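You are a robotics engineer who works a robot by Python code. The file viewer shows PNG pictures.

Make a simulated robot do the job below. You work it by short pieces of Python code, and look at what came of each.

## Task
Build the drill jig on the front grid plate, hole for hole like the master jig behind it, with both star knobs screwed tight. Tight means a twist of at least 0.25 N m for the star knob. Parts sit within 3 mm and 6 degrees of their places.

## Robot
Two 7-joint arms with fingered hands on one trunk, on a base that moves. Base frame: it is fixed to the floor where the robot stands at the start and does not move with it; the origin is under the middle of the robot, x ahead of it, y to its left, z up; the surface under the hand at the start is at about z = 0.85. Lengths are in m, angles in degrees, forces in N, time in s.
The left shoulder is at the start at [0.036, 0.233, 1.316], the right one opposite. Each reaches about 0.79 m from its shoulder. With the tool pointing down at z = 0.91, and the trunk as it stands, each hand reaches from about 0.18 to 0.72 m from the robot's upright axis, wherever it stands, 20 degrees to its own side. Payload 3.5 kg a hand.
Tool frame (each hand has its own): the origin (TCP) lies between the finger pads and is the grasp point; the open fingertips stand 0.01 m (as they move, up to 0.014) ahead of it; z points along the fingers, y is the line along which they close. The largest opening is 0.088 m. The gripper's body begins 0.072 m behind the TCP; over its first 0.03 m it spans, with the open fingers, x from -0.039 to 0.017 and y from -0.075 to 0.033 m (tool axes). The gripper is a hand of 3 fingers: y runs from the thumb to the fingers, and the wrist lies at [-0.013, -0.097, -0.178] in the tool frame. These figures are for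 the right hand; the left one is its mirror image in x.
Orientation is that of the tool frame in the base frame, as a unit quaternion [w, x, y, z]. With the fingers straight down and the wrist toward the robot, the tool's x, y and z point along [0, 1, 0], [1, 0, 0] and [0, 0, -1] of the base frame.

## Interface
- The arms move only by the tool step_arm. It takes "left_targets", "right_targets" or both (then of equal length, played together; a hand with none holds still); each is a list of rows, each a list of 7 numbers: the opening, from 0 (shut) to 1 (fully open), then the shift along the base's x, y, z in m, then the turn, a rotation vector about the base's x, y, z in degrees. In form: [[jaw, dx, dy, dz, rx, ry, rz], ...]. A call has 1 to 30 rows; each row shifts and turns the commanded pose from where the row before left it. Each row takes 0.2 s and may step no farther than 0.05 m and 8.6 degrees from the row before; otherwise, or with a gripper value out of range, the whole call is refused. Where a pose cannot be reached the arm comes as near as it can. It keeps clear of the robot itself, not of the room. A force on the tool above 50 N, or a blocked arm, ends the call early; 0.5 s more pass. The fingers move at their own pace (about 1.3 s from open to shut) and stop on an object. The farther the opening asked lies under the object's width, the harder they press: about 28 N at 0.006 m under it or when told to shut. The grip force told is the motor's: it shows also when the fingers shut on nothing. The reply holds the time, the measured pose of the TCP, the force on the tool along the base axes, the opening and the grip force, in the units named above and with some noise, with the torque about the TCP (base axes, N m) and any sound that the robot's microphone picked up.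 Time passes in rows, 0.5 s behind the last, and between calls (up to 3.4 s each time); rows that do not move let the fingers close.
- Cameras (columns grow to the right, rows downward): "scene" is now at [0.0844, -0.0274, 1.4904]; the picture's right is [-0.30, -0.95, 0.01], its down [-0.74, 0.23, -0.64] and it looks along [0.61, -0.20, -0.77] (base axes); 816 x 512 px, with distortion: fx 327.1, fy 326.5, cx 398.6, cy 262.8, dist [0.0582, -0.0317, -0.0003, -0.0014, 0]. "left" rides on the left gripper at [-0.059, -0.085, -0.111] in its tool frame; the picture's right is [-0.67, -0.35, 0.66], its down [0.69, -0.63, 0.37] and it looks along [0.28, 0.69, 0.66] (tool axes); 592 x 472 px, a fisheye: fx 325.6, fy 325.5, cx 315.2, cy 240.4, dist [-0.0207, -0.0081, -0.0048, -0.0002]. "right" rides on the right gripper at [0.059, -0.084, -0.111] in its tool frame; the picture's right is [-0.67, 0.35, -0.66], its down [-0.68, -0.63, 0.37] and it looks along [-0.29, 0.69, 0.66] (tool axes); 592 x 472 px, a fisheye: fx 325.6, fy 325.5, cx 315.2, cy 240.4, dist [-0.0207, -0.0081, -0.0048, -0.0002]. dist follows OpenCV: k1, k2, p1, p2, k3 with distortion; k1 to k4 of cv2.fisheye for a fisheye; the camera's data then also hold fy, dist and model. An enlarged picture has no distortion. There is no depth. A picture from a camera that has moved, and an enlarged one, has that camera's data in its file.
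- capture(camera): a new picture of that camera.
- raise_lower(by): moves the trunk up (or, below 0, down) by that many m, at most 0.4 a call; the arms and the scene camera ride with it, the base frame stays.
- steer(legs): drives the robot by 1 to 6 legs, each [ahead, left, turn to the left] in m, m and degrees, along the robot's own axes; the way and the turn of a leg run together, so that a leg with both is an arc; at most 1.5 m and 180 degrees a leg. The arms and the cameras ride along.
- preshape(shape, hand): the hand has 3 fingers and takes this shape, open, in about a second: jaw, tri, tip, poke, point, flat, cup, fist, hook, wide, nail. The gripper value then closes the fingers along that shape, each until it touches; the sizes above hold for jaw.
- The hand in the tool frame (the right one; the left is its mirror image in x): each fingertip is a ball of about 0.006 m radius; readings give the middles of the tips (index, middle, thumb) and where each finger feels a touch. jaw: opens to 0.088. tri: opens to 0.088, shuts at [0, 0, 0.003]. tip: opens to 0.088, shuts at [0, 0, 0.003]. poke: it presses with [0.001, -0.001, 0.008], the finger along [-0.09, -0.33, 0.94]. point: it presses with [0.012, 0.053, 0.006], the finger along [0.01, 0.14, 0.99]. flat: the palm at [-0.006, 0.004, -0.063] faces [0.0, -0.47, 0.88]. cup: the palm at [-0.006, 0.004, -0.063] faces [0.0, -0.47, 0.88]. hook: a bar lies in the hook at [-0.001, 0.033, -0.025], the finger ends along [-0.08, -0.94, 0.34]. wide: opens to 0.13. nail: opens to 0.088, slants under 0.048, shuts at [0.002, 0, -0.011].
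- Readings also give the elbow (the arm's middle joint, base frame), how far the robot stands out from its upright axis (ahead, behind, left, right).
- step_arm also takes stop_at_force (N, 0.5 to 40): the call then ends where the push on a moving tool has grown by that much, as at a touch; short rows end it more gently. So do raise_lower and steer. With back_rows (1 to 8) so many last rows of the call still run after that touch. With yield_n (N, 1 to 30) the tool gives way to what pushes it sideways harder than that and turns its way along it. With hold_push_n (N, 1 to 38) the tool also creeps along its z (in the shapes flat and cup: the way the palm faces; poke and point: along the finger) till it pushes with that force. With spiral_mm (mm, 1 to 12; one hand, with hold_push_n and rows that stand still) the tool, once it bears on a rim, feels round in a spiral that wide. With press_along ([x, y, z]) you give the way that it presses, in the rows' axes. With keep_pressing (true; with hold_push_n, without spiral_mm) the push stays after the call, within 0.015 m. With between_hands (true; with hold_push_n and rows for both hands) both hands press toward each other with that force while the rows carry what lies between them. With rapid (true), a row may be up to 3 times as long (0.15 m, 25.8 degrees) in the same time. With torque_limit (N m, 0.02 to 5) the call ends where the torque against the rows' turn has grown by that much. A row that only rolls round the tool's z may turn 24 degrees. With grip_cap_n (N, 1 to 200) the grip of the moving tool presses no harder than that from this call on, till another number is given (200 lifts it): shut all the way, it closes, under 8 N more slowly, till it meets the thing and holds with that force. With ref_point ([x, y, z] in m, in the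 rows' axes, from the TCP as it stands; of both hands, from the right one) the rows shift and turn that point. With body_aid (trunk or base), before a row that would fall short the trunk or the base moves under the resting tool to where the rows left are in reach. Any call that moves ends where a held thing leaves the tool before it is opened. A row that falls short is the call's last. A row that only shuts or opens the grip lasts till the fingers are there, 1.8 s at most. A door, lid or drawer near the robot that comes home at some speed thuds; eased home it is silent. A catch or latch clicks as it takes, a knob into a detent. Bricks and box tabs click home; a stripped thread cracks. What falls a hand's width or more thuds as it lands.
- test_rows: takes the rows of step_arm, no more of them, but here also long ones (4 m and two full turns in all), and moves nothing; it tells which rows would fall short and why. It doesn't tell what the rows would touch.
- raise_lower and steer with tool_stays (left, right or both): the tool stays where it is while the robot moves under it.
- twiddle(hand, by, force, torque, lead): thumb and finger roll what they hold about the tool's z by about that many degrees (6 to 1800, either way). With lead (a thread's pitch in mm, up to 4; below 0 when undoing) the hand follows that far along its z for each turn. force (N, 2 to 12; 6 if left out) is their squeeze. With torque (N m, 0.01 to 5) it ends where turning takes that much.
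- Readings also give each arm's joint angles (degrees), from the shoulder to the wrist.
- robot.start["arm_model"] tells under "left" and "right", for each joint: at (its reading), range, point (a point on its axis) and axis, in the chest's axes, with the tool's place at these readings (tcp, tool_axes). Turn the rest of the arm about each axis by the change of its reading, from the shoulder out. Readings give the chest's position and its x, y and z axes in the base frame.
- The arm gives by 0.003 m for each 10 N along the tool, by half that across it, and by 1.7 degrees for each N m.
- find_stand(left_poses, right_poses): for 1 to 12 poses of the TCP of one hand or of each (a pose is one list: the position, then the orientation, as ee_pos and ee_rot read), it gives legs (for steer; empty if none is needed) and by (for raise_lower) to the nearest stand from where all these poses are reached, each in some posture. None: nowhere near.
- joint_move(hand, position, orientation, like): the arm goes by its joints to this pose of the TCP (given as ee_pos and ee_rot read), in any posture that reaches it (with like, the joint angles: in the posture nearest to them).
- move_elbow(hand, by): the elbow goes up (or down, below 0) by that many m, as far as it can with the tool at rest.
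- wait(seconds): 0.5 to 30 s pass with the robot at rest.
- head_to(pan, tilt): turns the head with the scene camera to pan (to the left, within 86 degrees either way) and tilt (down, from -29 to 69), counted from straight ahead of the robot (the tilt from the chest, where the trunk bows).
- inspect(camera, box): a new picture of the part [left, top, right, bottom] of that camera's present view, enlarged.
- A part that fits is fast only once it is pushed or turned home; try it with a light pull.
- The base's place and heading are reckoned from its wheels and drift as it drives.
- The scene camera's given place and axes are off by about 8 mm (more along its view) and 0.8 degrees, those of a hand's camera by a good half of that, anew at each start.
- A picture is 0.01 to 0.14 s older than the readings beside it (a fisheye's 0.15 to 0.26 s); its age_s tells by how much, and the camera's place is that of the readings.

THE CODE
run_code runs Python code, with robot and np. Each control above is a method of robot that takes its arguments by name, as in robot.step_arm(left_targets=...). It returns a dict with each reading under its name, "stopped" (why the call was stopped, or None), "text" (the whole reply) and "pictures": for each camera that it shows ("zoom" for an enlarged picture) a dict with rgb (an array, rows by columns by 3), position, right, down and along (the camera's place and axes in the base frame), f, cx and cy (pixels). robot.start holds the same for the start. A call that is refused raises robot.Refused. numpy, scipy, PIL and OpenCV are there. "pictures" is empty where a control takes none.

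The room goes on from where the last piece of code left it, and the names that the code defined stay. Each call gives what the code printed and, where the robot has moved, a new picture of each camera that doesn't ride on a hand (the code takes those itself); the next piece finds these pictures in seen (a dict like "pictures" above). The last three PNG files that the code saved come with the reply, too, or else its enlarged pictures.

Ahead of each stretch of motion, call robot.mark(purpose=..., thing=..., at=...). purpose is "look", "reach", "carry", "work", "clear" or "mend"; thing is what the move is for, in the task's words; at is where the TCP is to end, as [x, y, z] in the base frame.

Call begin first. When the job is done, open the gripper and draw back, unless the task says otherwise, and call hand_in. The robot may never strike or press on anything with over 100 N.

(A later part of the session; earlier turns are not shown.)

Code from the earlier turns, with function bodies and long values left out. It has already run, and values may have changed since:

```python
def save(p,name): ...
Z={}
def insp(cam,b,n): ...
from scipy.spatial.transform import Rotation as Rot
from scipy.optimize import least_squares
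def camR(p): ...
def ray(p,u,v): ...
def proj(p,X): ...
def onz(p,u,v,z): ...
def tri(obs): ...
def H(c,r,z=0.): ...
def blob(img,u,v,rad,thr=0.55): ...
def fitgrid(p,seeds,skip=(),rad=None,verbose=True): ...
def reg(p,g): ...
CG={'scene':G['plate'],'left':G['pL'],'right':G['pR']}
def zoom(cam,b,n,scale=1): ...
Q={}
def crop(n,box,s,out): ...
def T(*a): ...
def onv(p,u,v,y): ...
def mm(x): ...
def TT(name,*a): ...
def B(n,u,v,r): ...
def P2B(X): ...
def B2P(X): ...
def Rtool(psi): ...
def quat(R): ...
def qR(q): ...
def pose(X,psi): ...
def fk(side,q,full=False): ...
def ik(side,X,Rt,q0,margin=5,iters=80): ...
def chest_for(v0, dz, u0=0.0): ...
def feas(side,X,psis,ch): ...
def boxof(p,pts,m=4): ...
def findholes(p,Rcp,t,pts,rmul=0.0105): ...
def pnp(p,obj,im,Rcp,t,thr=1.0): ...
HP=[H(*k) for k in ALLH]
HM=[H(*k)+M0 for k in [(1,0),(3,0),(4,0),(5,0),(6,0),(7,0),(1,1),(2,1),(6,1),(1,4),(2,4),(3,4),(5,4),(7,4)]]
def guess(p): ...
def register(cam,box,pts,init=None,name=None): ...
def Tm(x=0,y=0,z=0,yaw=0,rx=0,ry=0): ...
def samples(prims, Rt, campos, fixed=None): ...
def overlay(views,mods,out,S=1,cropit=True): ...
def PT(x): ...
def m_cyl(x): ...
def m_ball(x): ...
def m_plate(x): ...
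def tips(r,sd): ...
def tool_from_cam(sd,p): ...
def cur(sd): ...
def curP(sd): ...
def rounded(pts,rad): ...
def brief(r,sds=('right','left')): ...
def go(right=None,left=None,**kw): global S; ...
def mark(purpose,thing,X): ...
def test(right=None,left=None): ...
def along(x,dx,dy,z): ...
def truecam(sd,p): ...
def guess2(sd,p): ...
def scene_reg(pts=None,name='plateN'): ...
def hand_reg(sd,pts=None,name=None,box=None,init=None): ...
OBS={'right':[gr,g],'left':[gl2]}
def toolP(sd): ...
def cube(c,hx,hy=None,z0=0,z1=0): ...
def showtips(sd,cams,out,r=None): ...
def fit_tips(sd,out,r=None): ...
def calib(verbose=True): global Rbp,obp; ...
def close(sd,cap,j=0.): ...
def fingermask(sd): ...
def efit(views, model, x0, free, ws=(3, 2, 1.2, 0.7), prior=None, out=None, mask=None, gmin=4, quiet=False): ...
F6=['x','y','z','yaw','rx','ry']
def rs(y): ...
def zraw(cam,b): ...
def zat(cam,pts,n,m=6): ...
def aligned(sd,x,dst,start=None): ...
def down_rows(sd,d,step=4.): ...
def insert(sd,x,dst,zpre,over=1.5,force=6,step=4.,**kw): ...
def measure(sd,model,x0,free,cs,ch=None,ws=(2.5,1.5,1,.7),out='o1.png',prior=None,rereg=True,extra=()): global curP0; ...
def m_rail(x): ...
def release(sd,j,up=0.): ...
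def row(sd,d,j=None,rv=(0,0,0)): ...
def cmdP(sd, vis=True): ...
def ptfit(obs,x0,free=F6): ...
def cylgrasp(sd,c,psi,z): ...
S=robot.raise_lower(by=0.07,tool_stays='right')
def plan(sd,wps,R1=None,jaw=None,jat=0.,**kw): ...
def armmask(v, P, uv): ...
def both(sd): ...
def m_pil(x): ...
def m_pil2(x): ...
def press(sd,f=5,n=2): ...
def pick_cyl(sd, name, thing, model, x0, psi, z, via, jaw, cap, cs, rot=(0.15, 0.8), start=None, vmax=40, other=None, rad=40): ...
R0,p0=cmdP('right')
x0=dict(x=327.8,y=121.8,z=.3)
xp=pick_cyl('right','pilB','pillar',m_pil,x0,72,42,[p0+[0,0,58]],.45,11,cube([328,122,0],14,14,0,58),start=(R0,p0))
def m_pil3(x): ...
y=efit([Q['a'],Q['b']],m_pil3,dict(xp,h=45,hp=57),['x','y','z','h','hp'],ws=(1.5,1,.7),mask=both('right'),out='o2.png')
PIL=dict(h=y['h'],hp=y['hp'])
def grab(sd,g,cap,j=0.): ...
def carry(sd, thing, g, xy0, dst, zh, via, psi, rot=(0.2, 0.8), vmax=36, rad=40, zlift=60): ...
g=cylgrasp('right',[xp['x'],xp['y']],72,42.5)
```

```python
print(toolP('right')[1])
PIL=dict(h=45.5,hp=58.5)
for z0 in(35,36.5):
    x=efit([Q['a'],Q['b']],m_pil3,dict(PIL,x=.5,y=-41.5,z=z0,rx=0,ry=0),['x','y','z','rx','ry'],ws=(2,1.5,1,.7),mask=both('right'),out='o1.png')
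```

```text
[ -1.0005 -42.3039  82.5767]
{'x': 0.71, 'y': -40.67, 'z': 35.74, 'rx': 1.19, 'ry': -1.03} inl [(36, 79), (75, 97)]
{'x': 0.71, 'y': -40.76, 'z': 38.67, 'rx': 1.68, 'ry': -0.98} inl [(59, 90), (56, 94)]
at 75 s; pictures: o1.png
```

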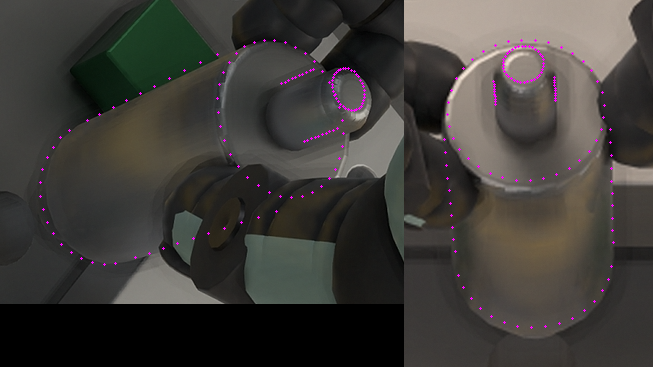

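```python
calib()
def pnp_prior(p,obj,im,Rcp,t,R0,t0,sr=.15,sp=2.5):
    c0=-R0.T@t0
    def res(x,k):
        R=Rot.from_rotvec(x[:3]).as_matrix();c=obj[k]@R.T+x[3:]
        r=(np.c_[p['cx']+p['f']*c[:,0]/c[:,2],p['cy']+p['f']*c[:,1]/c[:,2]]-im[k]).ravel()
        return np.r_[r,np.degrees(Rot.from_matrix(R@R0.T).as_rotvec())/sr*.2,(-R.T@x[3:]-c0)*1000/sp*.2]
    x=np.r_[Rot.from_matrix(Rcp).as_rotvec(),t];k=np.ones(len(obj),bool)
    x=least_squares(res,x,args=(k,),loss='cauchy',f_scale=.5).x
    e=np.linalg.norm(res(x,k)[:-6].reshape(-1,2),axis=1);k=e<max(.7,np.median(e)*2.5)
    x=least_squares(res,x,args=(k,)).x
    return Rot.from_rotvec(x[:3]).as_matrix(),x[3:],k.sum(),float(np.sqrt((res(x,k)[:-6]**2).mean()))
def hand_reg(sd,pts=None,name='hreg',quiet=False):
    p=robot.capture(camera=sd)['pictures'][sd];init=guess2(sd,p);q=reg(p,init);pts=np.array(pts or HP+HM)
    uv=proj(q,pts);rr=np.hypot(uv[:,0]-p['cx'],uv[:,1]-p['cy'])
    k=(uv[:,0]>5)&(uv[:,0]<587)&(uv[:,1]>5)&(uv[:,1]<467)&(rr<305);g=None
    if k.sum()>=3:
        # tiles of about 170 px give sharp enlargements; all are mapped into one pinhole frame
        obj=[];im=[];F=800.;P0=dict(f=F,cx=0.,cy=0.);left=list(np.where(k)[0]);nt=0
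        while left and nt<7:
            c=min(left,key=lambda i:np.linalg.norm(pts[i]-q['position']));grp=[i for i in left if np.abs(uv[i]-uv[c]).max()<110]
            left=[i for i in left if i not in grp];u=uv[grp];nt+=1
            z=zraw(sd,[max(0,u[:,0].min()-24),max(0,u[:,1].min()-24),min(591,u[:,0].max()+24),min(471,u[:,1].max()+24)])
            o,i2=findholes(z,*init,list(pts[grp]),rmul=.0125)
            for X,w in zip(o,i2): obj.append(X);im.append((w-[z['cx'],z['cy']])/z['f']*F)
        if len(obj)>=3:
            Rcp,t,n,rms=pnp_prior(P0,np.array(obj),np.array(im),*init,*init);g=(Rcp,t,p)
            if not quiet: print(sd,'holes',n,'of',len(obj),'rms %.2f'%rms,'shift',mm(-Rcp.T@t+init[0].T@init[1]),'rot',np.round(np.degrees(Rot.from_matrix(Rcp.T@init[0]).as_rotvec()),2))
    if g is None: g=(init[0],init[1],p);print(sd,'no holes seen: readings only')
    CG[sd]=g;Q[sd+'N']=reg(p,g);return g
S=robot.wait(seconds=.5);brief(S,['right'])
x=measure('right',m_pil3,dict(PIL,x=.7,y=-40.7,z=36.5,rx=1.4,ry=-1),['x','y','z','rx','ry'],cube([0,-42,36],16,16,-14,60),ws=(2,1.5,1,.7));print(toolP('right')[1])
```

```text
plate [ 523.0285 -148.0957  868.6454 -105.442 ]
right offset in tool [-1.4  7.5  1.4] rot [-0.5299  0.3047  0.0527]
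left offset in tool [ 3.9 10.2  4.8] rot [-0.2386 -0.3159  0.0846]
('right', array([0.6, 1. , 0.8]), array([ 0.  ,  0.03, -0.04]))
('right', array([ 0.1, -1.5,  0.5]), array([-0.07,  0.04, -0.07]))
('right', array([ 0.7,  1.4, -0.2]), array([-0.09, -0.13,  0.02]))
('right', array([-1. , -1. , -0.1]), array([0.02, 0.03, 0.13]))
('right', array([-1.3, -0.2, -0.2]), array([ 0.09, -0.07, -0.07]))
('right', array([ 1.3,  0.9, -0. ]), array([0.1 , 0.08, 0.03]))
('left', array([ 2.1, -0.4, -1.5]), array([ 0.12,  0.2 , -0.03]))
('left', array([-1.5, -0.4,  1.4]), array([-0.01, -0.11, -0.05]))
('left', array([-1.2,  0.4, -0.7]), array([-0.13, -0.07,  0.09]))
t 75.7 stopped: None
right [ -0.  -43.4  81.9] psi 99.6 F [ 0.5  0.2 -2.6] T [-0.02  0.03 -0.01] open 0.0139 grip 11.3 q [52.0, 34.9, -59.9, 106.1, 98.6, -74.1, -9.5]
  | left_mean force: [-0.18, 0.07, 0.36]
  | right_mean force: [0.45, 0.27, -1.71]
  | right_touch: [[0.0028, 0.0084, 0.0032], [-0.0087, 0.0078, 0.003], [-0.0006, -0.0116, 0.002]]
scene 24 of 24 rms 0.06 origin [ 0.5241 -0.1516  0.859 ] rpy [  -0.0152   -0.2751 -105.8735]
right holes 8 of 10 rms 0.13 shift [ 0.   0.2 -1.3] rot [ 0.02  0.   -0.09]
{'x': 0.7, 'y': -40.79, 'z': 36.77, 'rx': 1.29, 'ry': -0.87} inl [(75, 102), (71, 97)]
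[ -0.4159 -42.9002  80.6367]
at 76 s; pictures: scene, o1.png
```

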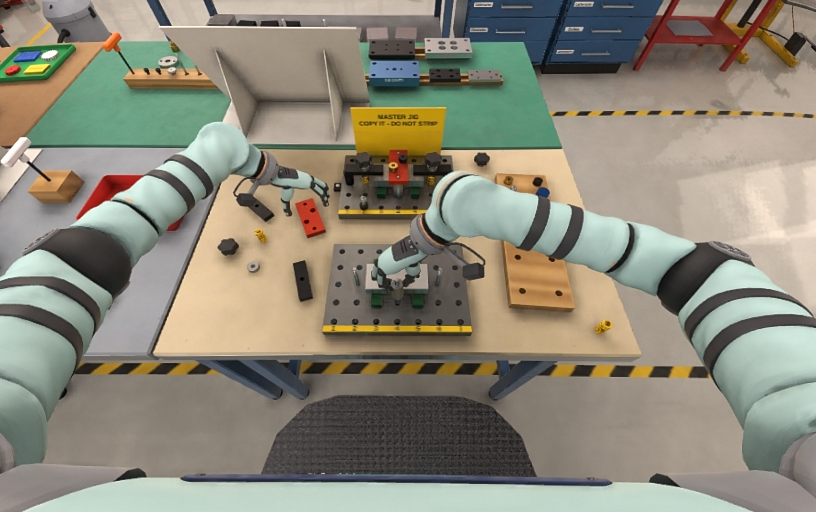

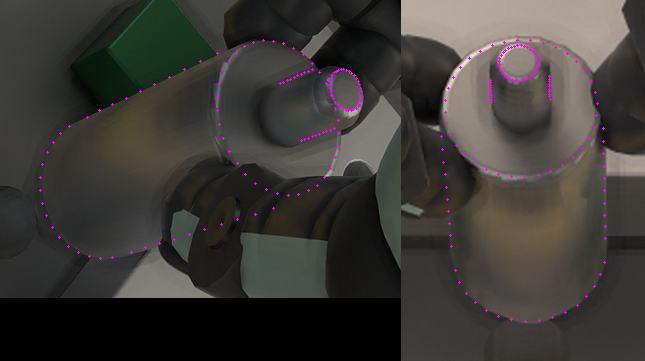

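```python
mark('carry','pillar',[0,-42,44])
insert('right',x,dict(x=0,y=-40.2,z=0,yaw=0),34,over=2,force=5,step=5)
if B2P(S['right_ee_pos'])[2]*1000<48: press('right',5,3)
x=measure('right',m_pil3,dict(PIL,x=0,y=-40,z=0,rx=0,ry=0),['x','y','z','rx','ry'],cube([0,-42,0],16,16,-4,60),ws=(2,1.5,1,.7));print(toolP('right')[1])
```

```text
t 77.9 stopped: stopped in row 9 (right hand): the force on the tool changed by as much as was asked; the commanded pose now lies on the row's line, as far along as the tool got
right [ -3.6 -41.   58.9] psi 99.5 F [-0.3  0.6  1. ] T [-0.02 -0.03  0.01] open 0.0138 grip 11.2 q [49.7, 33.3, -60.2, 102.4, 98.2, -72.2, -14.1]
  | right_touch: [[0.0038, 0.0087, 0.0034], [-0.0075, 0.0082, 0.0038], [-0.0006, -0.0113, 0.0028]]
  | right joints allow a turn about the tool's z of: [120.0, -230.0]
  | stopped in row 9 (right hand): the force on the tool changed by as much as was asked; the commanded pose now lies on the row's line, as far along as the tool got
expected TCP at seat [ -0.5554 -41.6394  45.2421]
scene 25 of 25 rms 0.07 origin [ 0.5241 -0.1517  0.859 ] rpy [  -0.018    -0.2671 -105.8747]
right holes 7 of 9 rms 0.11 shift [-0.1 -0.5 -1.4] rot [-0.05  0.05 -0.02]
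{'x': -0.27, 'y': -41.18, 'z': -0.04, 'rx': -0.81, 'ry': -0.41} inl [(28, 44), (36, 55)]
[ -2.557  -40.8061  57.7049]
at 78 s; pictures: scene, o1.png
```

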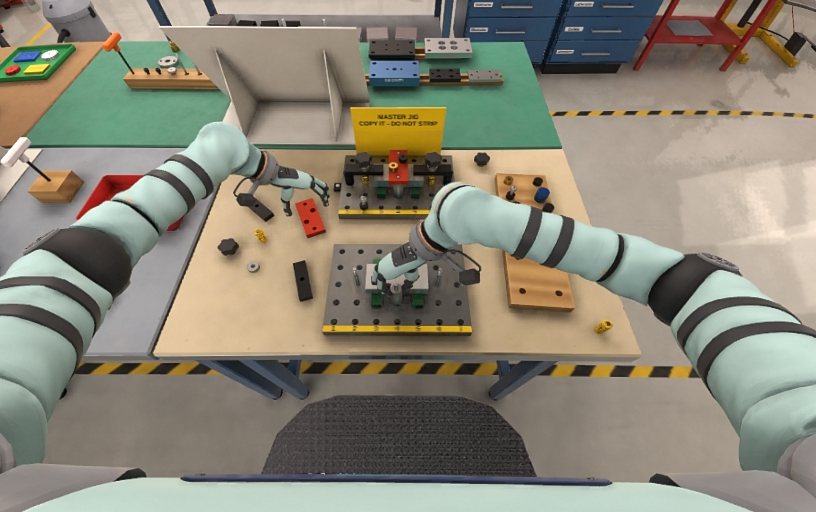

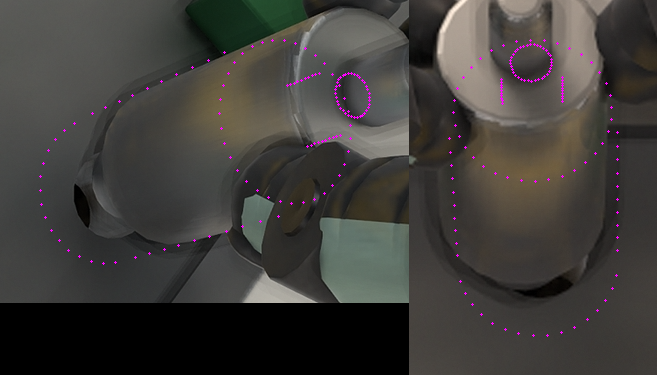

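```python
x=measure('right',m_pil3,dict(PIL,x=-2,y=-40,z=14,rx=0,ry=0),['x','y','z','rx','ry'],cube([-1,-41,13],16,16,-14,60),ws=(2,1.5,1,.7),rereg=False)
save(Z['a'],'a.png')
```

```text
{'x': -2.28, 'y': -40.03, 'z': 13.73, 'rx': -1.05, 'ry': 0.36} inl [(80, 105), (71, 100)]
at 78 s; pictures: o1.png, a.png
```

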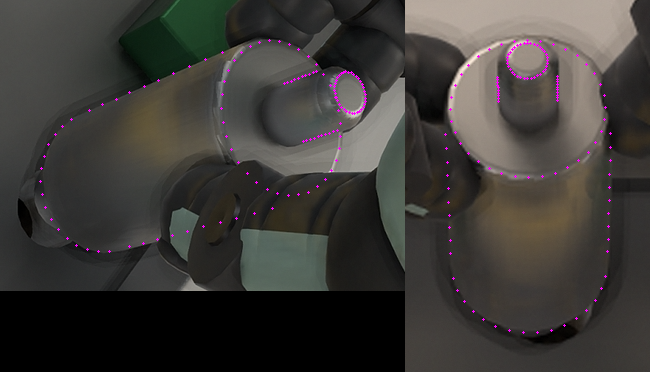

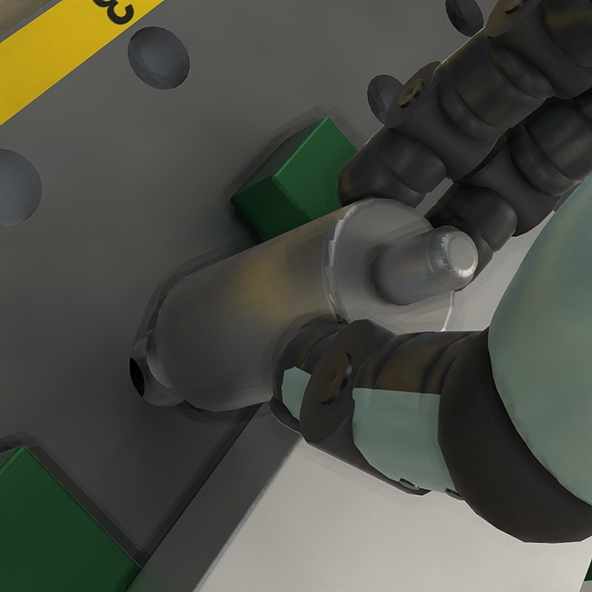

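```python
mark('mend','pillar',[0,-42,44])
rows=[row('right',[.8,0,1]),row('right',[1.5,-.3,0]),row('right',[0,0,0])]+down_rows('right',17,4.3)
go(rows,stop_at_force=5)
if B2P(S['right_ee_pos'])[2]*1000<49: press('right',5,3)
z0=B2P(S['right_ee_pos'])[2]*1000-45
x=measure('right',m_pil3,dict(PIL,x=0,y=-40,z=max(0,z0),rx=0,ry=0),['x','y','z','rx','ry'],cube([0,-42,0],16,16,-4,60+max(0,z0)),ws=(2,1.5,1,.7));print(toolP('right')[1])
```

```text
t 79.8 stopped: None
right [ -1.4 -39.4  43.8] psi 99.5 F [ 0.2 -1.7  2.9] T [-0.01 -0.01  0.02] open 0.0139 grip 11.1 q [48.4, 32.6, -60.5, 100.4, 97.4, -71.2, -16.6]
  | right_touch: [[0.0034, 0.0089, 0.0028], [-0.0072, 0.0073, 0.0029], [-0.0011, -0.0124, 0.0022]]
  | right joints allow a turn about the tool's z of: [120.0, -220.0]
t 80.6 stopped: None
right [ -1.1 -39.6  43.7] psi 99.5 F [-0.3 -1.   4. ] T [-0.02 -0.05  0.  ] open 0.0139 grip 10.5 q [48.3, 32.7, -60.5, 100.6, 97.3, -71.2, -16.5]
  | left_mean force: [0.01, -0.1, -0.08]
  | right_mean force: [-1.21, 0.31, 3.12]
  | right_touch: [[0.0031, 0.0096, 0.0028], [-0.0069, 0.0078, 0.0031], [-0.0014, -0.0118, 0.0033]]
  | right joints allow a turn about the tool's z of: [120.0, -220.0]
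scene 24 of 24 rms 0.07 origin [ 0.5241 -0.1517  0.859 ] rpy [  -0.0212   -0.2787 -105.8744]
right holes 7 of 8 rms 0.10 shift [ 1.2 -0.  -0.4] rot [-0.04  0.04 -0.18]
{'x': -0.48, 'y': -39.42, 'z': 0.23, 'rx': -0.91, 'ry': 0.43} inl [(80, 105), (73, 99)]
[ -0.7348 -39.8923  43.8726]
at 81 s; pictures: scene, o1.png
```

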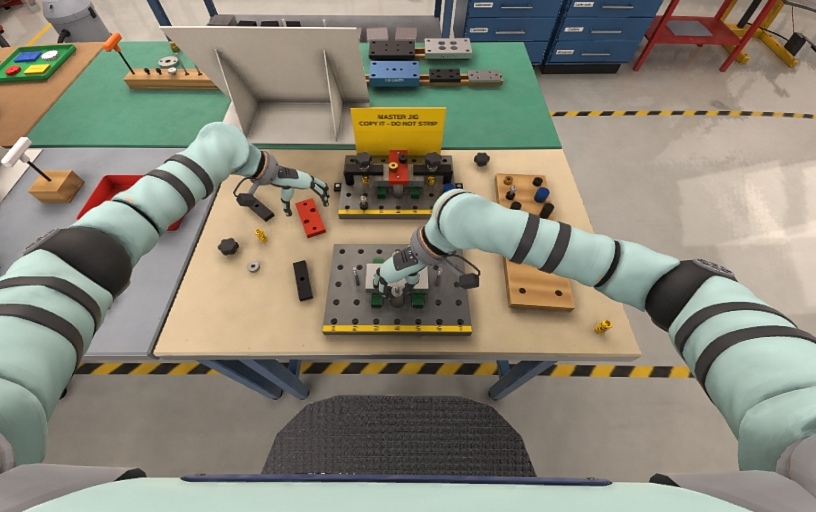

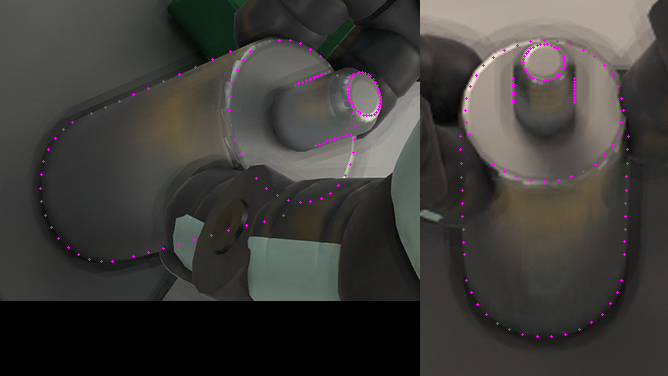

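```python
OBS['right'].append(CG['right'])
mark('clear','pillar',[0,-42,90]);release('right',.45)
hand_reg('right');R0,p0=cmdP('right')
hand_reg('left');Rl,pl=toolP('left');print(pl)
RP=dict(hx=21.85,hy=51.8,h=11.85,r1=4.45,r2=6.45,holes=[(0,-40,'r1'),(0,40,'r1'),(-11,-14,'r2'),(11,14,'r2')])
cs=cube([-206.6,184.3,-20],45,58,0,12)
RD=efit([zat('left',cs,'a'),zat('scene',cs,'b')],m_plate,dict(RP,x=-206.6,y=184.3,z=-20,yaw=23.8),['x','y','z','yaw'],mask=both('left'),out='o2.png')
gred=along(RD,0,0,-8.5)-Rtool(RD['yaw']-90)[:,0]*1.0
POST=dict(r=10.8,h=34.8,ch=.3)
g=cylgrasp('right',[262,182],40,30)
rr=plan('right',[p0+[0,0,55],[130,60,105],g+[0,0,60],g+[0,0,22]],40,start=(R0,p0),rad=40,rot=(.15,.85),vmax=40);n=len(rr)
ll=[row('left',[0,0,0])]*(n-7)+plan('left',[gred],RD['yaw']-90,start=(Rl,pl),N=7)
z2=lambda sd,k=2:[row(sd,[0,0,0])]*k
if test(rr,ll):
    mark('reach','heel post and red plate',g);go(rr+z2('right'),ll+z2('left'))
    scene_reg();hand_reg('right');hand_reg('left');print(toolP('right')[1],toolP('left')[1],gred)
    cs=cube([262,182,0],14,14,0,36)
    xp=efit([zat('right',cs,'a'),zat('scene',cs,'b')],m_cyl,dict(POST,x=262,y=182,z=0),['x','y'],mask=both('right'),out='o1.png')
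```

```text
t 82.9 stopped: None
right [ -1.5 -39.6  44.3] psi 99.5 F [-0.7 -0.2 -0.6] T [-0.02 -0.01  0.  ] open 0.0381 grip 0.1 q [48.4, 32.7, -60.5, 100.7, 97.3, -71.3, -16.2]
  | left_mean force: [-0.12, -0.26, -0.13]
  | right_mean force: [-0.26, -0.13, -0.18]
  | right joints allow a turn about the tool's z of: [120.0, -220.0]
right holes 7 of 8 rms 0.09 shift [ 0.6  0.8 -0.6] rot [0.05 0.05 0.03]
left holes 9 of 9 rms 0.10 shift [-1.6 -0.1 -0.5] rot [ 0.09 -0.01 -0.04]
[-206.6097  183.4279   24.0676]
{'x': -207.09, 'y': 185.26, 'z': -19.74, 'yaw': 23.81} inl [(139, 176), (194, 222)]
t 86.8 stopped: None
right [263.4 182.   51.8] psi 40.4 F [ 0.1 -0.2  0.2] T [-0.03  0.   -0.01] open 0.0388 grip 0.0 q [47.9, 48.8, -46.4, 70.6, 94.6, -56.9, -6.7]
left [-205.3  185.1   -8.4] psi -66.3 F [-0.1  0.9  0.6] T [-0.02  0.04  0.01] open 0.0715 grip 0.1 q [52.3, 33.0, -44.5, 44.2, 111.9, -67.3, -48.0]
  | left_mean force: [0.23, -0.13, -0.17]
  | right_mean force: [0.41, 0.45, 0.05]
  | left joints allow a turn about the tool's z of: [10.0, -150.0]
  | right joints allow a turn about the tool's z of: [140.0, -40.0]
scene 30 of 30 rms 0.07 origin [ 0.5241 -0.1516  0.859 ] rpy [  -0.0203   -0.2743 -105.8732]
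right holes 6 of 7 rms 0.06 shift [ 1.4  0.2 -1.6] rot [-0.01  0.04  0.03]
left holes 6 of 6 rms 0.07 shift [-0.6 -1.5 -1.6] rot [ 0.11 -0.06 -0.08]
[264.2689 181.8029  50.5764] [-205.4074  183.4138   -8.9213] [-206.6823  184.3449   -8.5   ]
{'x': 262.23, 'y': 181.55} inl [(42, 50), (47, 52)]
at 87 s; pictures: scene, o2.png, o1.png
```

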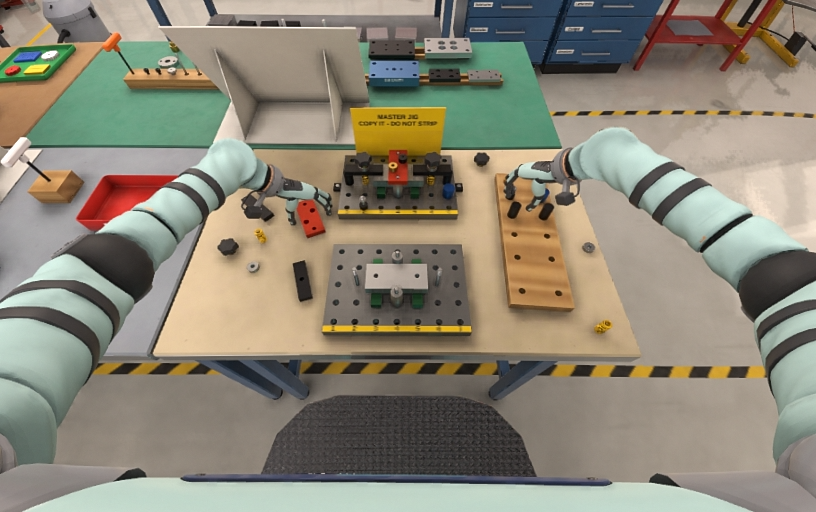

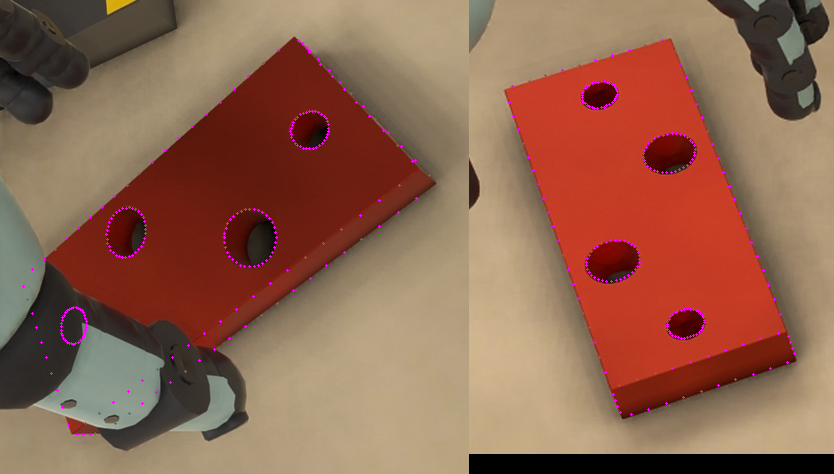

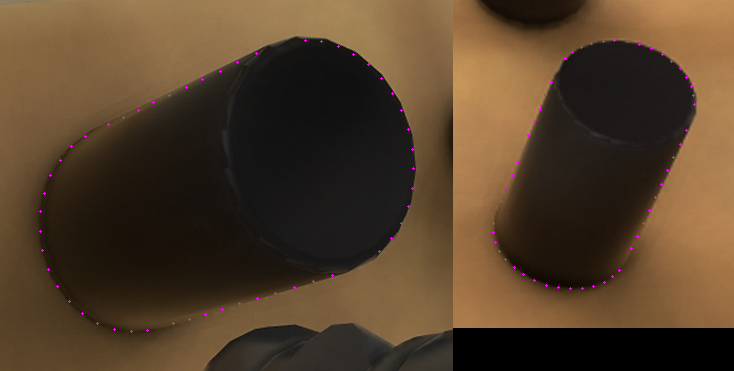

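```python
g=cylgrasp('right',[xp['x'],xp['y']],40,30)
rr=plan('right',[g],start=toolP('right'),vmax=9)
Rl,pl=toolP('left')
ll=plan('left',[gred+[0,0,0]],start=(Rl,pl),N=len(rr))
go(rr,ll)
go([row('right',[0,0,0],0)],[row('left',[0,0,0],0)],grip_cap_n=12);print(S['right_fingertips'],S['left_fingertips'])
gpost=(xp['x'],xp['y'])
hand_reg('left');Rl,pl=toolP('left')
R1,tgt=aligned('left',RD,dict(x=0,y=0,z=63,yaw=0))
ll=plan('left',[pl+[0,0,75],[-110,70,100],tgt+[0,0,24],tgt],R1,start=(Rl,pl),rad=40,rot=(.2,.85),vmax=34)+z2('left',3)
print(len(ll),tgt,test(left=ll))
```

```text
t 88.2 stopped: None
right [259.3 180.2  30.7] psi 40.2 F [ 0.3  1.2 -0.6] T [0.02 0.01 0.02] open 0.0388 grip 0.1 q [46.7, 46.7, -46.7, 68.5, 93.0, -54.7, -8.6]
left [-206.5  184.3   -8. ] psi -66.3 F [-0.3  0.1  0.2] T [-0.03 -0.02  0.02] open 0.0715 grip 0.0 q [52.6, 32.8, -44.2, 43.2, 112.2, -67.7, -48.7]
  | left joints allow a turn about the tool's z of: [10.0, -150.0]
  | right joints allow a turn about the tool's z of: [140.0, -40.0]
t 90.1 stopped: None
right [259.4 180.   30.5] psi 40.2 F [0.6 0.1 0.5] T [ 0.01  0.   -0.01] open 0.015 grip 8.5 q [46.7, 46.7, -46.7, 68.4, 93.0, -54.7, -8.6]
left [-208.   184.    -9.2] psi -66.3 F [-0.9  0.3 -0.2] T [-0.01 -0.   -0.02] open 0.0389 grip 12.1 q [52.5, 32.8, -44.2, 43.2, 112.2, -67.7, -48.8]
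  | left_mean force: [-0.08, -0.18, 0.16]
  | left_touch: [[-0.0049, 0.0198, 0.0034], [0.0089, 0.0194, 0.0033], [0.0004, -0.0236, 0.0032]]
  | right_mean force: [-0.18, 0.24, 0.0]
  | right_touch: [[0.003, 0.0085, 0.0029], [-0.0081, 0.0098, 0.003], [-0.0009, -0.01, 0.0015]]
  | left joints allow a turn about the tool's z of: [10.0, -150.0]
  | right joints allow a turn about the tool's z of: [140.0, -40.0]
[[0.0051, 0.0108, 0.0029], [-0.01, 0.0122, 0.0024], [0.0005, -0.0149, 0.0019]] [[-0.005, 0.0231, 0.0025], [0.0088, 0.0232, 0.0028], [-0.0002, -0.0289, 0.0032]]
left holes 6 of 6 rms 0.06 shift [-1.3 -0.1 -0.7] rot [ 0.23  0.09 -0.1 ]
18 [-0.8679  0.2581 73.8117] True
at 90 s; pictures: scene, 461_zoom.png, 462_zoom.png, 463_zoom.png
```

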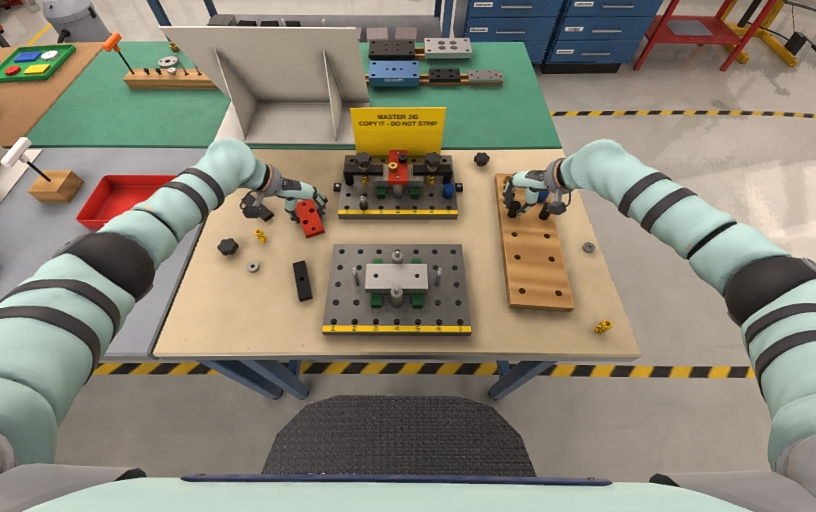

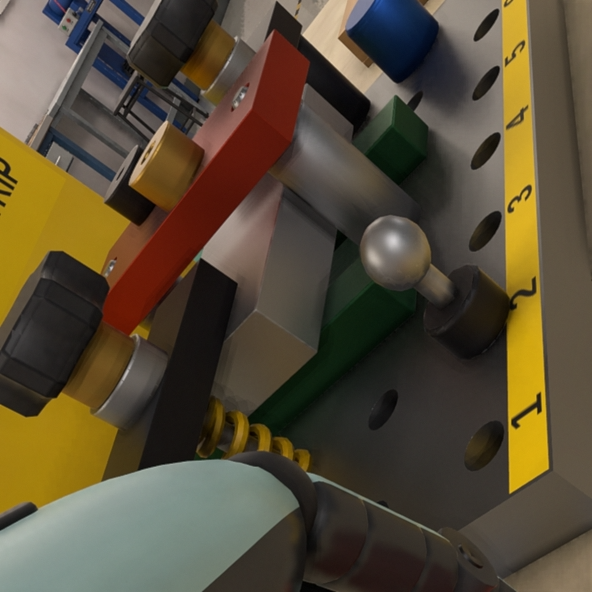

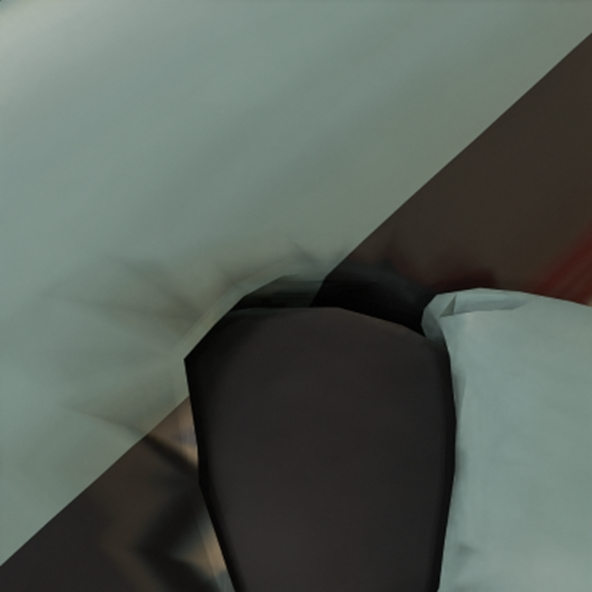

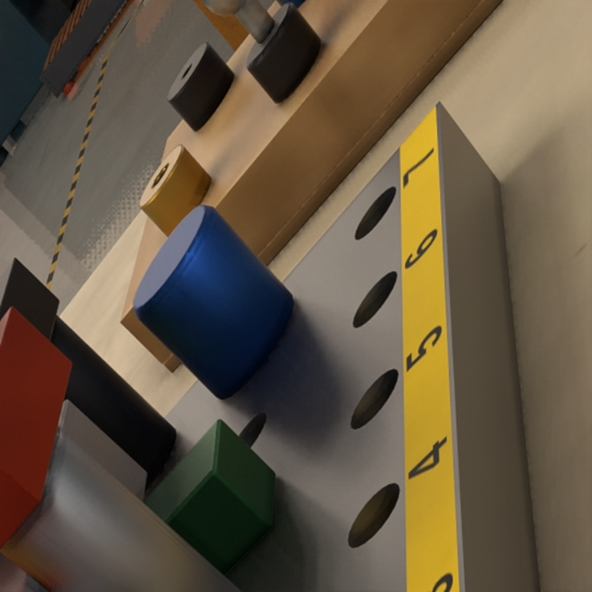

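```python
zat('left',cube([-80,285,45],24,24,0,42),'mk');save(Z['mk'],'mk.png')
zat('scene',cube([-80,285,45],24,24,0,42),'mks')
mark('carry','red plate',[0,0,57]);go(left=ll);print(S['left_fingertips'])
hand_reg('right')
cs=cube([0,0,63],26,55,-6,14)
x=measure('left',m_plate,dict(RP,x=0,y=0,z=63,yaw=0,rx=0,ry=0),F6,cs,ws=(4,2.5,1.5,1,.7))
save(Z['a'],'a.png')
```

```text
t 94.3 stopped: None
left [-0.2 -0.2 75.7] psi -89.7 F [ 0.1  0.5 -1.6] T [0.02 0.01 0.02] open 0.0371 grip 12.1 q [52.6, 36.2, -59.1, 100.9, 95.8, -69.5, -7.1]
  | left_mean force: [0.11, -0.01, -1.31]
  | left_touch: [[-0.0054, 0.0202, 0.003], [0.0101, 0.0193, 0.0026], [-0.0004, -0.0237, 0.0018]]
  | right_mean force: [-0.46, 0.24, 0.12]
  | right_touch: [[0.0028, 0.0078, 0.0033], [-0.0073, 0.01, 0.0031], [-0.0012, -0.0108, 0.0025]]
  | left joints allow a turn about the tool's z of: [230.0, -130.0]
[[-0.005, 0.0231, 0.0025], [0.01, 0.0228, 0.004], [0.0002, -0.028, 0.0025]]
right holes 8 of 8 rms 0.21 shift [ 0.3  0.  -0.5] rot [0.03 0.   0.07]
scene 27 of 27 rms 0.08 origin [ 0.5241 -0.1516  0.859 ] rpy [  -0.0468   -0.2703 -105.8629]
left holes 7 of 9 rms 0.11 shift [-2.   0.3 -0.7] rot [ 0.22 -0.07 -0.07]
{'x': -1.86, 'y': -0.46, 'z': 64.15, 'yaw': 1.21, 'rx': -0.16, 'ry': 0.39} inl [(131, 156), (125, 143)]
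at 94 s; pictures: scene, mk.png, o1.png, a.png
```

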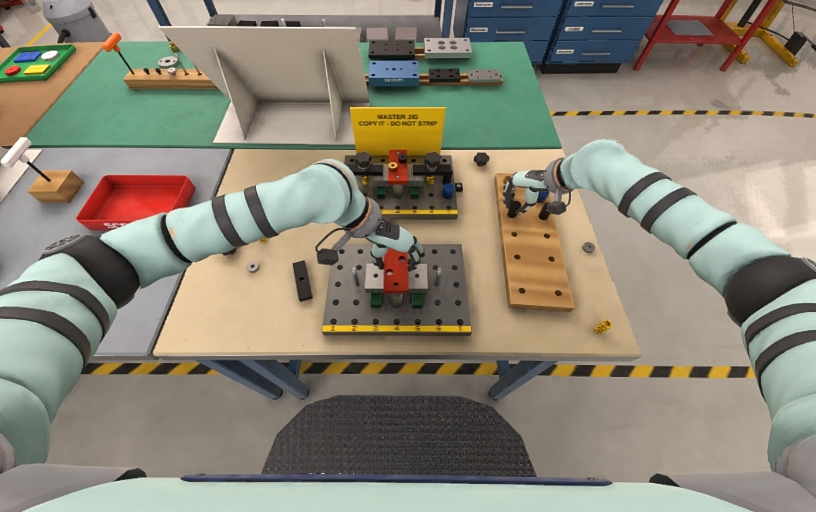

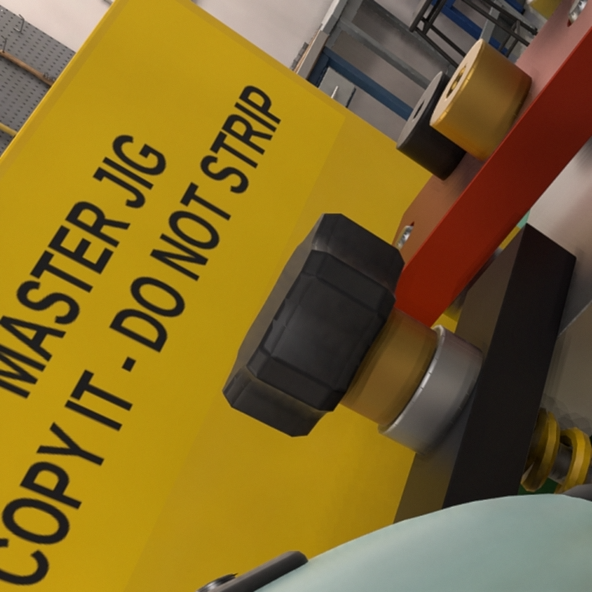

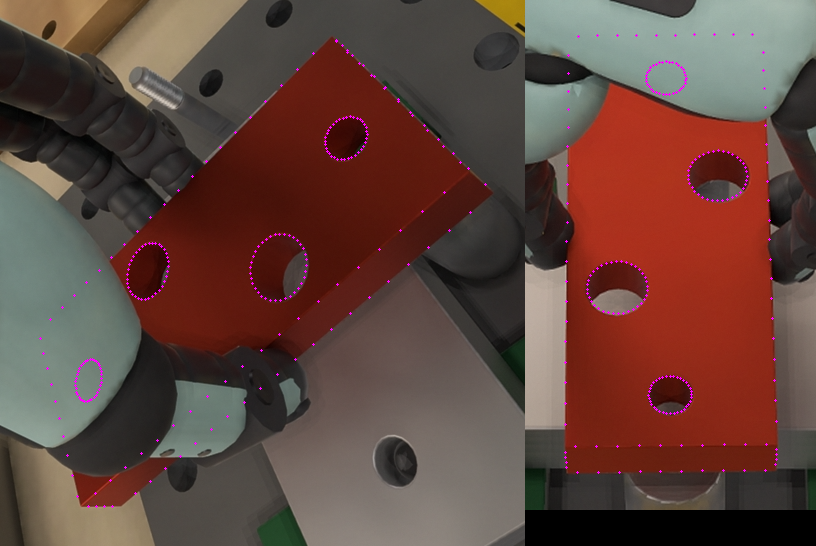

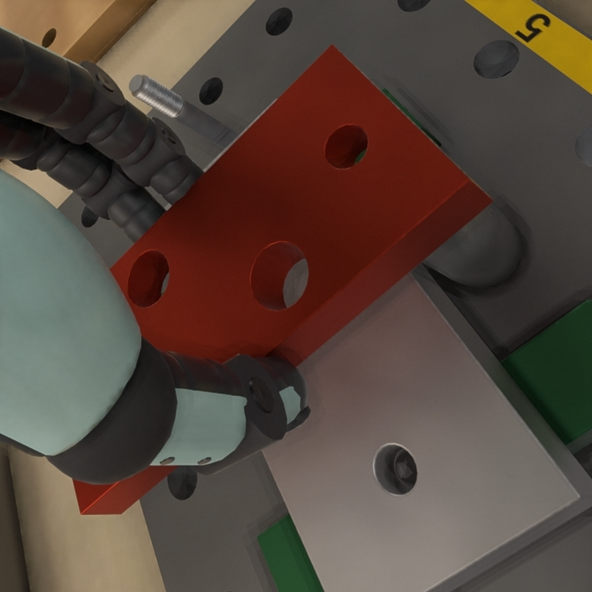

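```python
OBS['left'].append(CG['left'])
insert('left',x,dict(x=-.2,y=.3,z=45.5,yaw=0),61,over=2,force=5,step=4)
zz=B2P(S['left_ee_pos'])[2]*1000-11.5
if zz<49: press('left',5,3)
x=measure('left',m_plate,dict(RP,x=0,y=0,z=max(45.5,zz-1),yaw=0,rx=0,ry=0),F6,cube([0,0,zz],26,55,-6,14),ws=(4,2.5,1.5,1,.7))
```

```text
t 96.6 stopped: stopped in row 7 (left hand): the force on the tool changed by as much as was asked; the commanded pose now lies on the row's line, as far along as the tool got
left [ 0.3  0.8 57.5] psi -90.8 F [ 0.3 -0.1  0.9] T [-0.01 -0.01 -0.04] open 0.0371 grip 12.0 q [51.1, 34.7, -59.6, 98.0, 95.4, -68.5, -11.1]
  | left_touch: [[-0.0059, 0.0206, 0.003], [0.0102, 0.0194, 0.0031], [-0.001, -0.0242, 0.0023]]
  | right_touch: [[0.0019, 0.0081, 0.0026], [-0.0074, 0.0098, 0.0031], [-0.0007, -0.0114, 0.0024]]
  | left joints allow a turn about the tool's z of: [220.0, -120.0]
  | stopped in row 7 (left hand): the force on the tool changed by as much as was asked; the commanded pose now lies on the row's line, as far along as the tool got
expected TCP at seat [ 1.9068 -0.1597 56.8199]
t 97.3 stopped: None
left [ 0.9  0.8 56.9] psi -90.8 F [ 1.  -0.1  3. ] T [ 0.02 -0.   -0.03] open 0.0374 grip 12.0 q [51.1, 34.7, -59.6, 97.9, 95.4, -68.4, -11.3]
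  | left_mean force: [-0.5, -1.12, 1.78]
  | left_touch: [[-0.0053, 0.0203, 0.003], [0.009, 0.0189, 0.0028], [-0.0006, -0.0251, 0.0018]]
  | right_mean force: [-0.58, 0.26, -0.04]
  | right_touch: [[0.003, 0.0082, 0.0032], [-0.0064, 0.0096, 0.003], [-0.0008, -0.0118, 0.002]]
  | left joints allow a turn about the tool's z of: [220.0, -120.0]
scene 25 of 25 rms 0.08 origin [ 0.5241 -0.1515  0.859 ] rpy [  -0.029    -0.2884 -105.8733]
left holes 7 of 9 rms 0.13 shift [-0.9 -0.8 -0.1] rot [ 0.19 -0.02 -0.04]
{'x': -0.75, 'y': 0.91, 'z': 45.46, 'yaw': -0.56, 'rx': 0.1, 'ry': 0.28} inl [(120, 155), (121, 142)]
at 97 s; pictures: scene, o1.png
```

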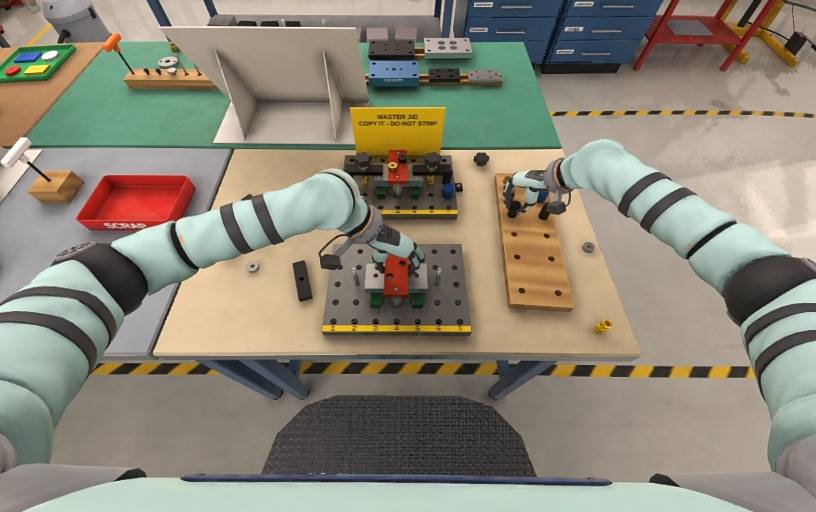

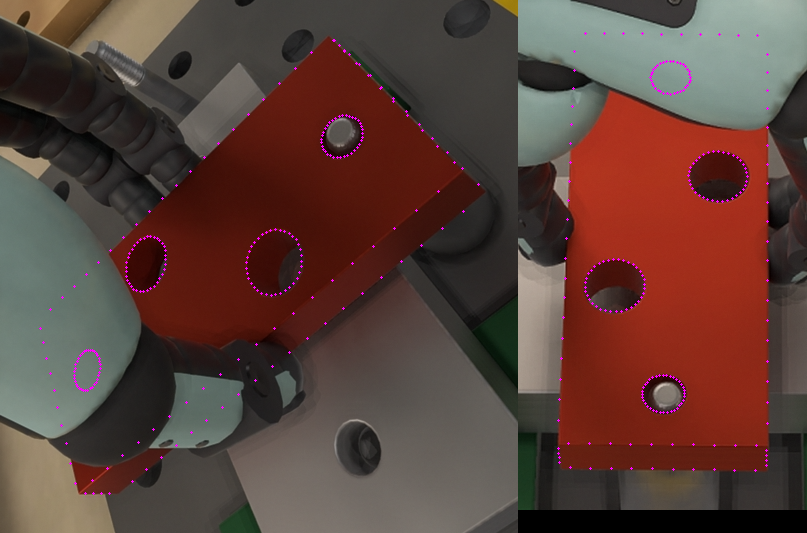

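```python
mark('clear','red plate',[0,0,110]);release('left',.72)
hand_reg('left');Rl,pl=cmdP('left');hand_reg('right');Rr,pr=toolP('right')
def held_target(R0,p0,org,dst,psi):
    R1=Rtool(psi);return np.array(dst,float)+R1@R0.T@(p0-np.array(org,float))
tgt=held_target(Rr,pr,[*gpost,0],[-120,0,19],38)
gs=cylgrasp('left',[-302.5,122],-15,9)
def pair(fr,fl,delay_r=0,delay_l=0,rest=3):
    n=max(len(fr(None))+delay_r,len(fl(None))+delay_l)
    rr=z2('right',delay_r)+fr(n-delay_r);ll=z2('left',delay_l)+fl(n-delay_l)
    rr+=[[rr[-1][0],0,0,0,0,0,0]]*rest;ll+=[[ll[-1][0],0,0,0,0,0,0]]*rest;print('rows',len(rr));return rr,ll
fr=lambda N:plan('right',[pr+[0,0,80],[100,70,128],tgt+[0,0,80],tgt],38,start=(Rr,pr),rad=45,rot=(.2,.8),vmax=42,N=N)
fl=lambda N:plan('left',[pl+[0,0,50],[-200,70,105],gs+[0,0,60],gs+[0,0,25]],-15,start=(Rl,pl),rad=35,rot=(.12,.9),vmax=42,jaw=.45,jat=.3,N=N)
rr,ll=pair(fr,fl,delay_r=2)
ll=fl(15);ll+=[[ll[-1][0],0,0,0,0,0,0]]*(len(rr)-15)
print(np.abs(np.array(ll)[:,4:]).max())
if test(rr,ll):
    mark('carry','heel post',tgt-[0,0,19]);go(rr,ll);print(S['right_fingertips'])
    hand_reg('left');cs=cube([-120,0,19],16,16,-14,36)
    x=measure('right',m_cyl,dict(POST,x=-120,y=0,z=19,rx=0,ry=0),['x','y','z','rx','ry'],cs,ws=(4,2.5,1.5,1,.7))
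    save(zat('left',cube([-302.5,122,-20],16,16,0,36),'sp'),'a.png');save(zat('scene',cube([-302.5,122,-20],16,16,0,36),'sps'),'b.png')
```

```text
t 99.1 stopped: None
left [ 0.4  1.  56.8] psi -90.8 F [ 0.2 -0.  -0.1] T [ 0.    0.03 -0.02] open 0.0634 grip 0.1 q [51.1, 34.7, -59.6, 97.9, 95.4, -68.4, -11.2]
  | left_mean force: [-0.11, -0.23, 0.25]
  | right_mean force: [-0.35, 0.01, -0.04]
  | right_touch: [[0.0032, 0.0076, 0.003], [-0.0068, 0.0101, 0.0031], [-0.001, -0.0107, 0.0017]]
  | left joints allow a turn about the tool's z of: [220.0, -120.0]
left holes 7 of 9 rms 0.12 shift [-1.  -0.6 -0.2] rot [ 0.16 -0.02 -0.02]
right holes 7 of 8 rms 0.13 shift [ 0.3  0.  -0.6] rot [ 0.03 -0.    0.08]
rows 24
9.82475414014521
Traceback (most recent call last):
  File "code77", line 18, in <module>
    mark('carry','heel post',tgt-[0,0,19]);go(rr,ll);print(S['right_fingertips'])
                                           ~~^^^^^^^
  File "code26", line 49, in go
    S=robot.step_arm(**a,**kw)
Refused: row 7 steps farther than a row can; nothing moved
at 99 s; pictures: scene, 513_zoom.png, 514_zoom.png, 515_zoom.png
```

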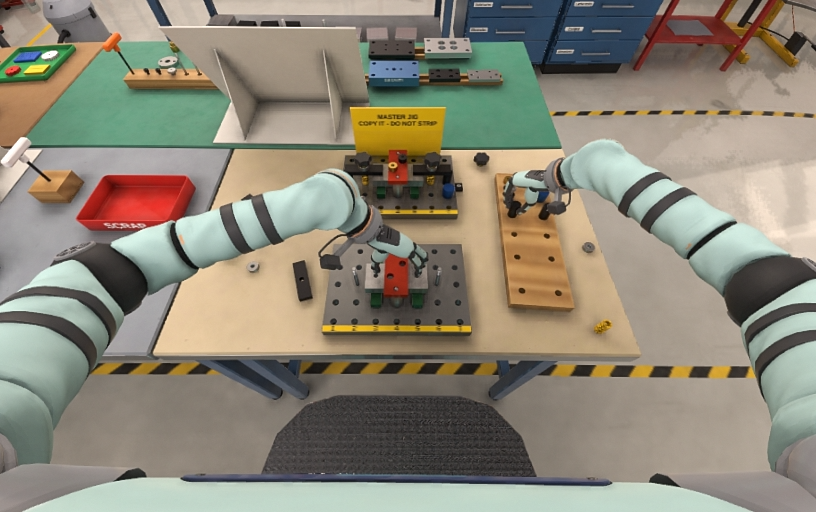

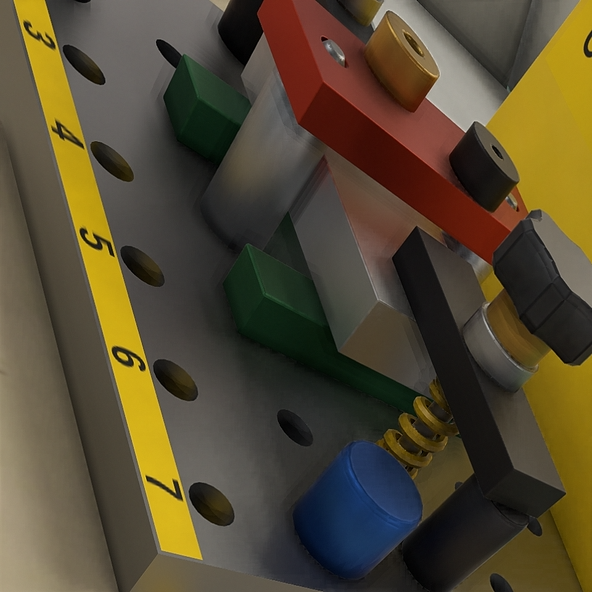

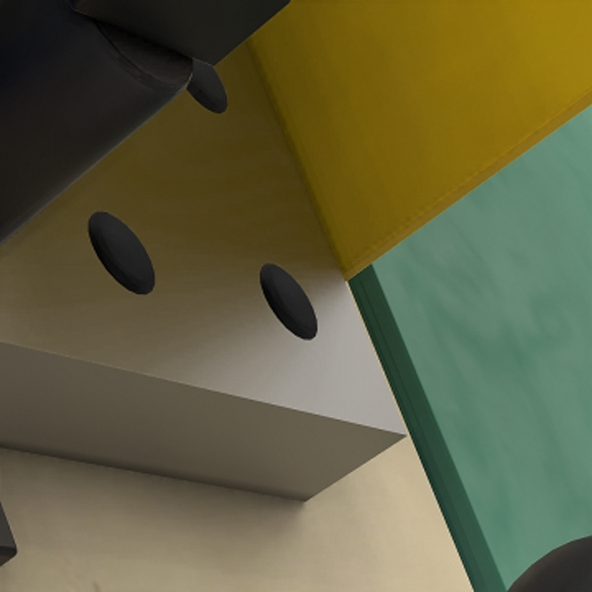

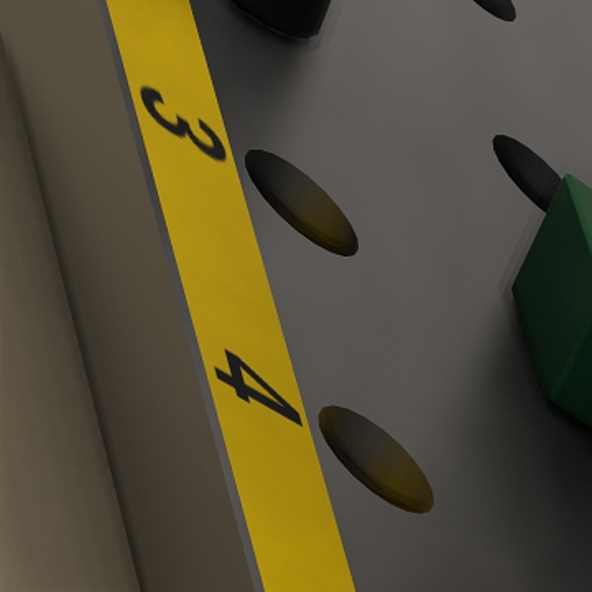

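```python
def pad(rr,ll,delay_r=0,delay_l=0,rest=3):
    rr=z2('right',delay_r)+rr;ll=z2('left',delay_l)+ll;n=max(len(rr),len(ll))+rest
    rr=rr+[[rr[-1][0],0,0,0,0,0,0]]*(n-len(rr));ll=ll+[[ll[-1][0],0,0,0,0,0,0]]*(n-len(ll));print('rows',n);return rr,ll
a,b=fr(None),fl(None);print(len(a),len(b))
rr,ll=pad(a,b,delay_r=3)
if test(rr,ll):
    mark('carry','heel post',tgt-[0,0,19]);go(rr,ll);print(S['right_fingertips'])
    hand_reg('left');cs=cube([-120,0,19],16,16,-14,36)
    x=measure('right',m_cyl,dict(POST,x=-120,y=0,z=19,rx=0,ry=0),['x','y','z','rx','ry'],cs,ws=(4,2.5,1.5,1,.7))
    save(zat('left',cube([-302.5,122,-20],16,16,0,36),'sp'),'a.png');save(zat('scene',cube([-302.5,122,-20],16,16,0,36),'sps'),'b.png')
```

```text
19 19
rows 25
t 105.0 stopped: None
right [-123.7   -0.9   50.7] psi 38.3 F [ 0.9 -0.4 -0.7] T [-0.01 -0.    0.  ] open 0.0144 grip 11.9 q [57.8, 11.2, -71.0, 92.7, 50.0, -82.1, 76.7]
left [-299.5  122.9   32.3] psi -15.5 F [ 0.1 -0.1  0.5] T [-0.01  0.03  0.01] open 0.0394 grip 0.1 q [34.0, 59.5, -44.4, 93.0, 64.3, -53.3, 39.0]
  | left_mean force: [0.1, 0.09, 0.06]
  | right_mean force: [-0.03, 0.08, -0.99]
  | right_touch: [[0.003, 0.007, 0.0024], [-0.0081, 0.0106, 0.0033], [-0.0004, -0.0111, 0.002]]
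  | left joints allow a turn about the tool's z of: [100.0, -140.0]
  | right joints allow a turn about the tool's z of: [50.0, -110.0]
[[0.0045, 0.0104, 0.003], [-0.0102, 0.0125, 0.0026], [0.0003, -0.0139, 0.0021]]
left no holes seen: readings only
scene 18 of 18 rms 0.05 origin [ 0.524  -0.1516  0.8589] rpy [  -0.0249   -0.2598 -105.8693]
right holes 3 of 5 rms 0.03 shift [-1.   0.3 -1.1] rot [ 0.13 -0.06 -0.04]
{'x': -119.83, 'y': 4.07, 'z': 17.24, 'rx': -6.2, 'ry': -3.04} inl [(20, 21), (1, 1)]
at 105 s; pictures: scene, o1.png, a.png, b.png
```

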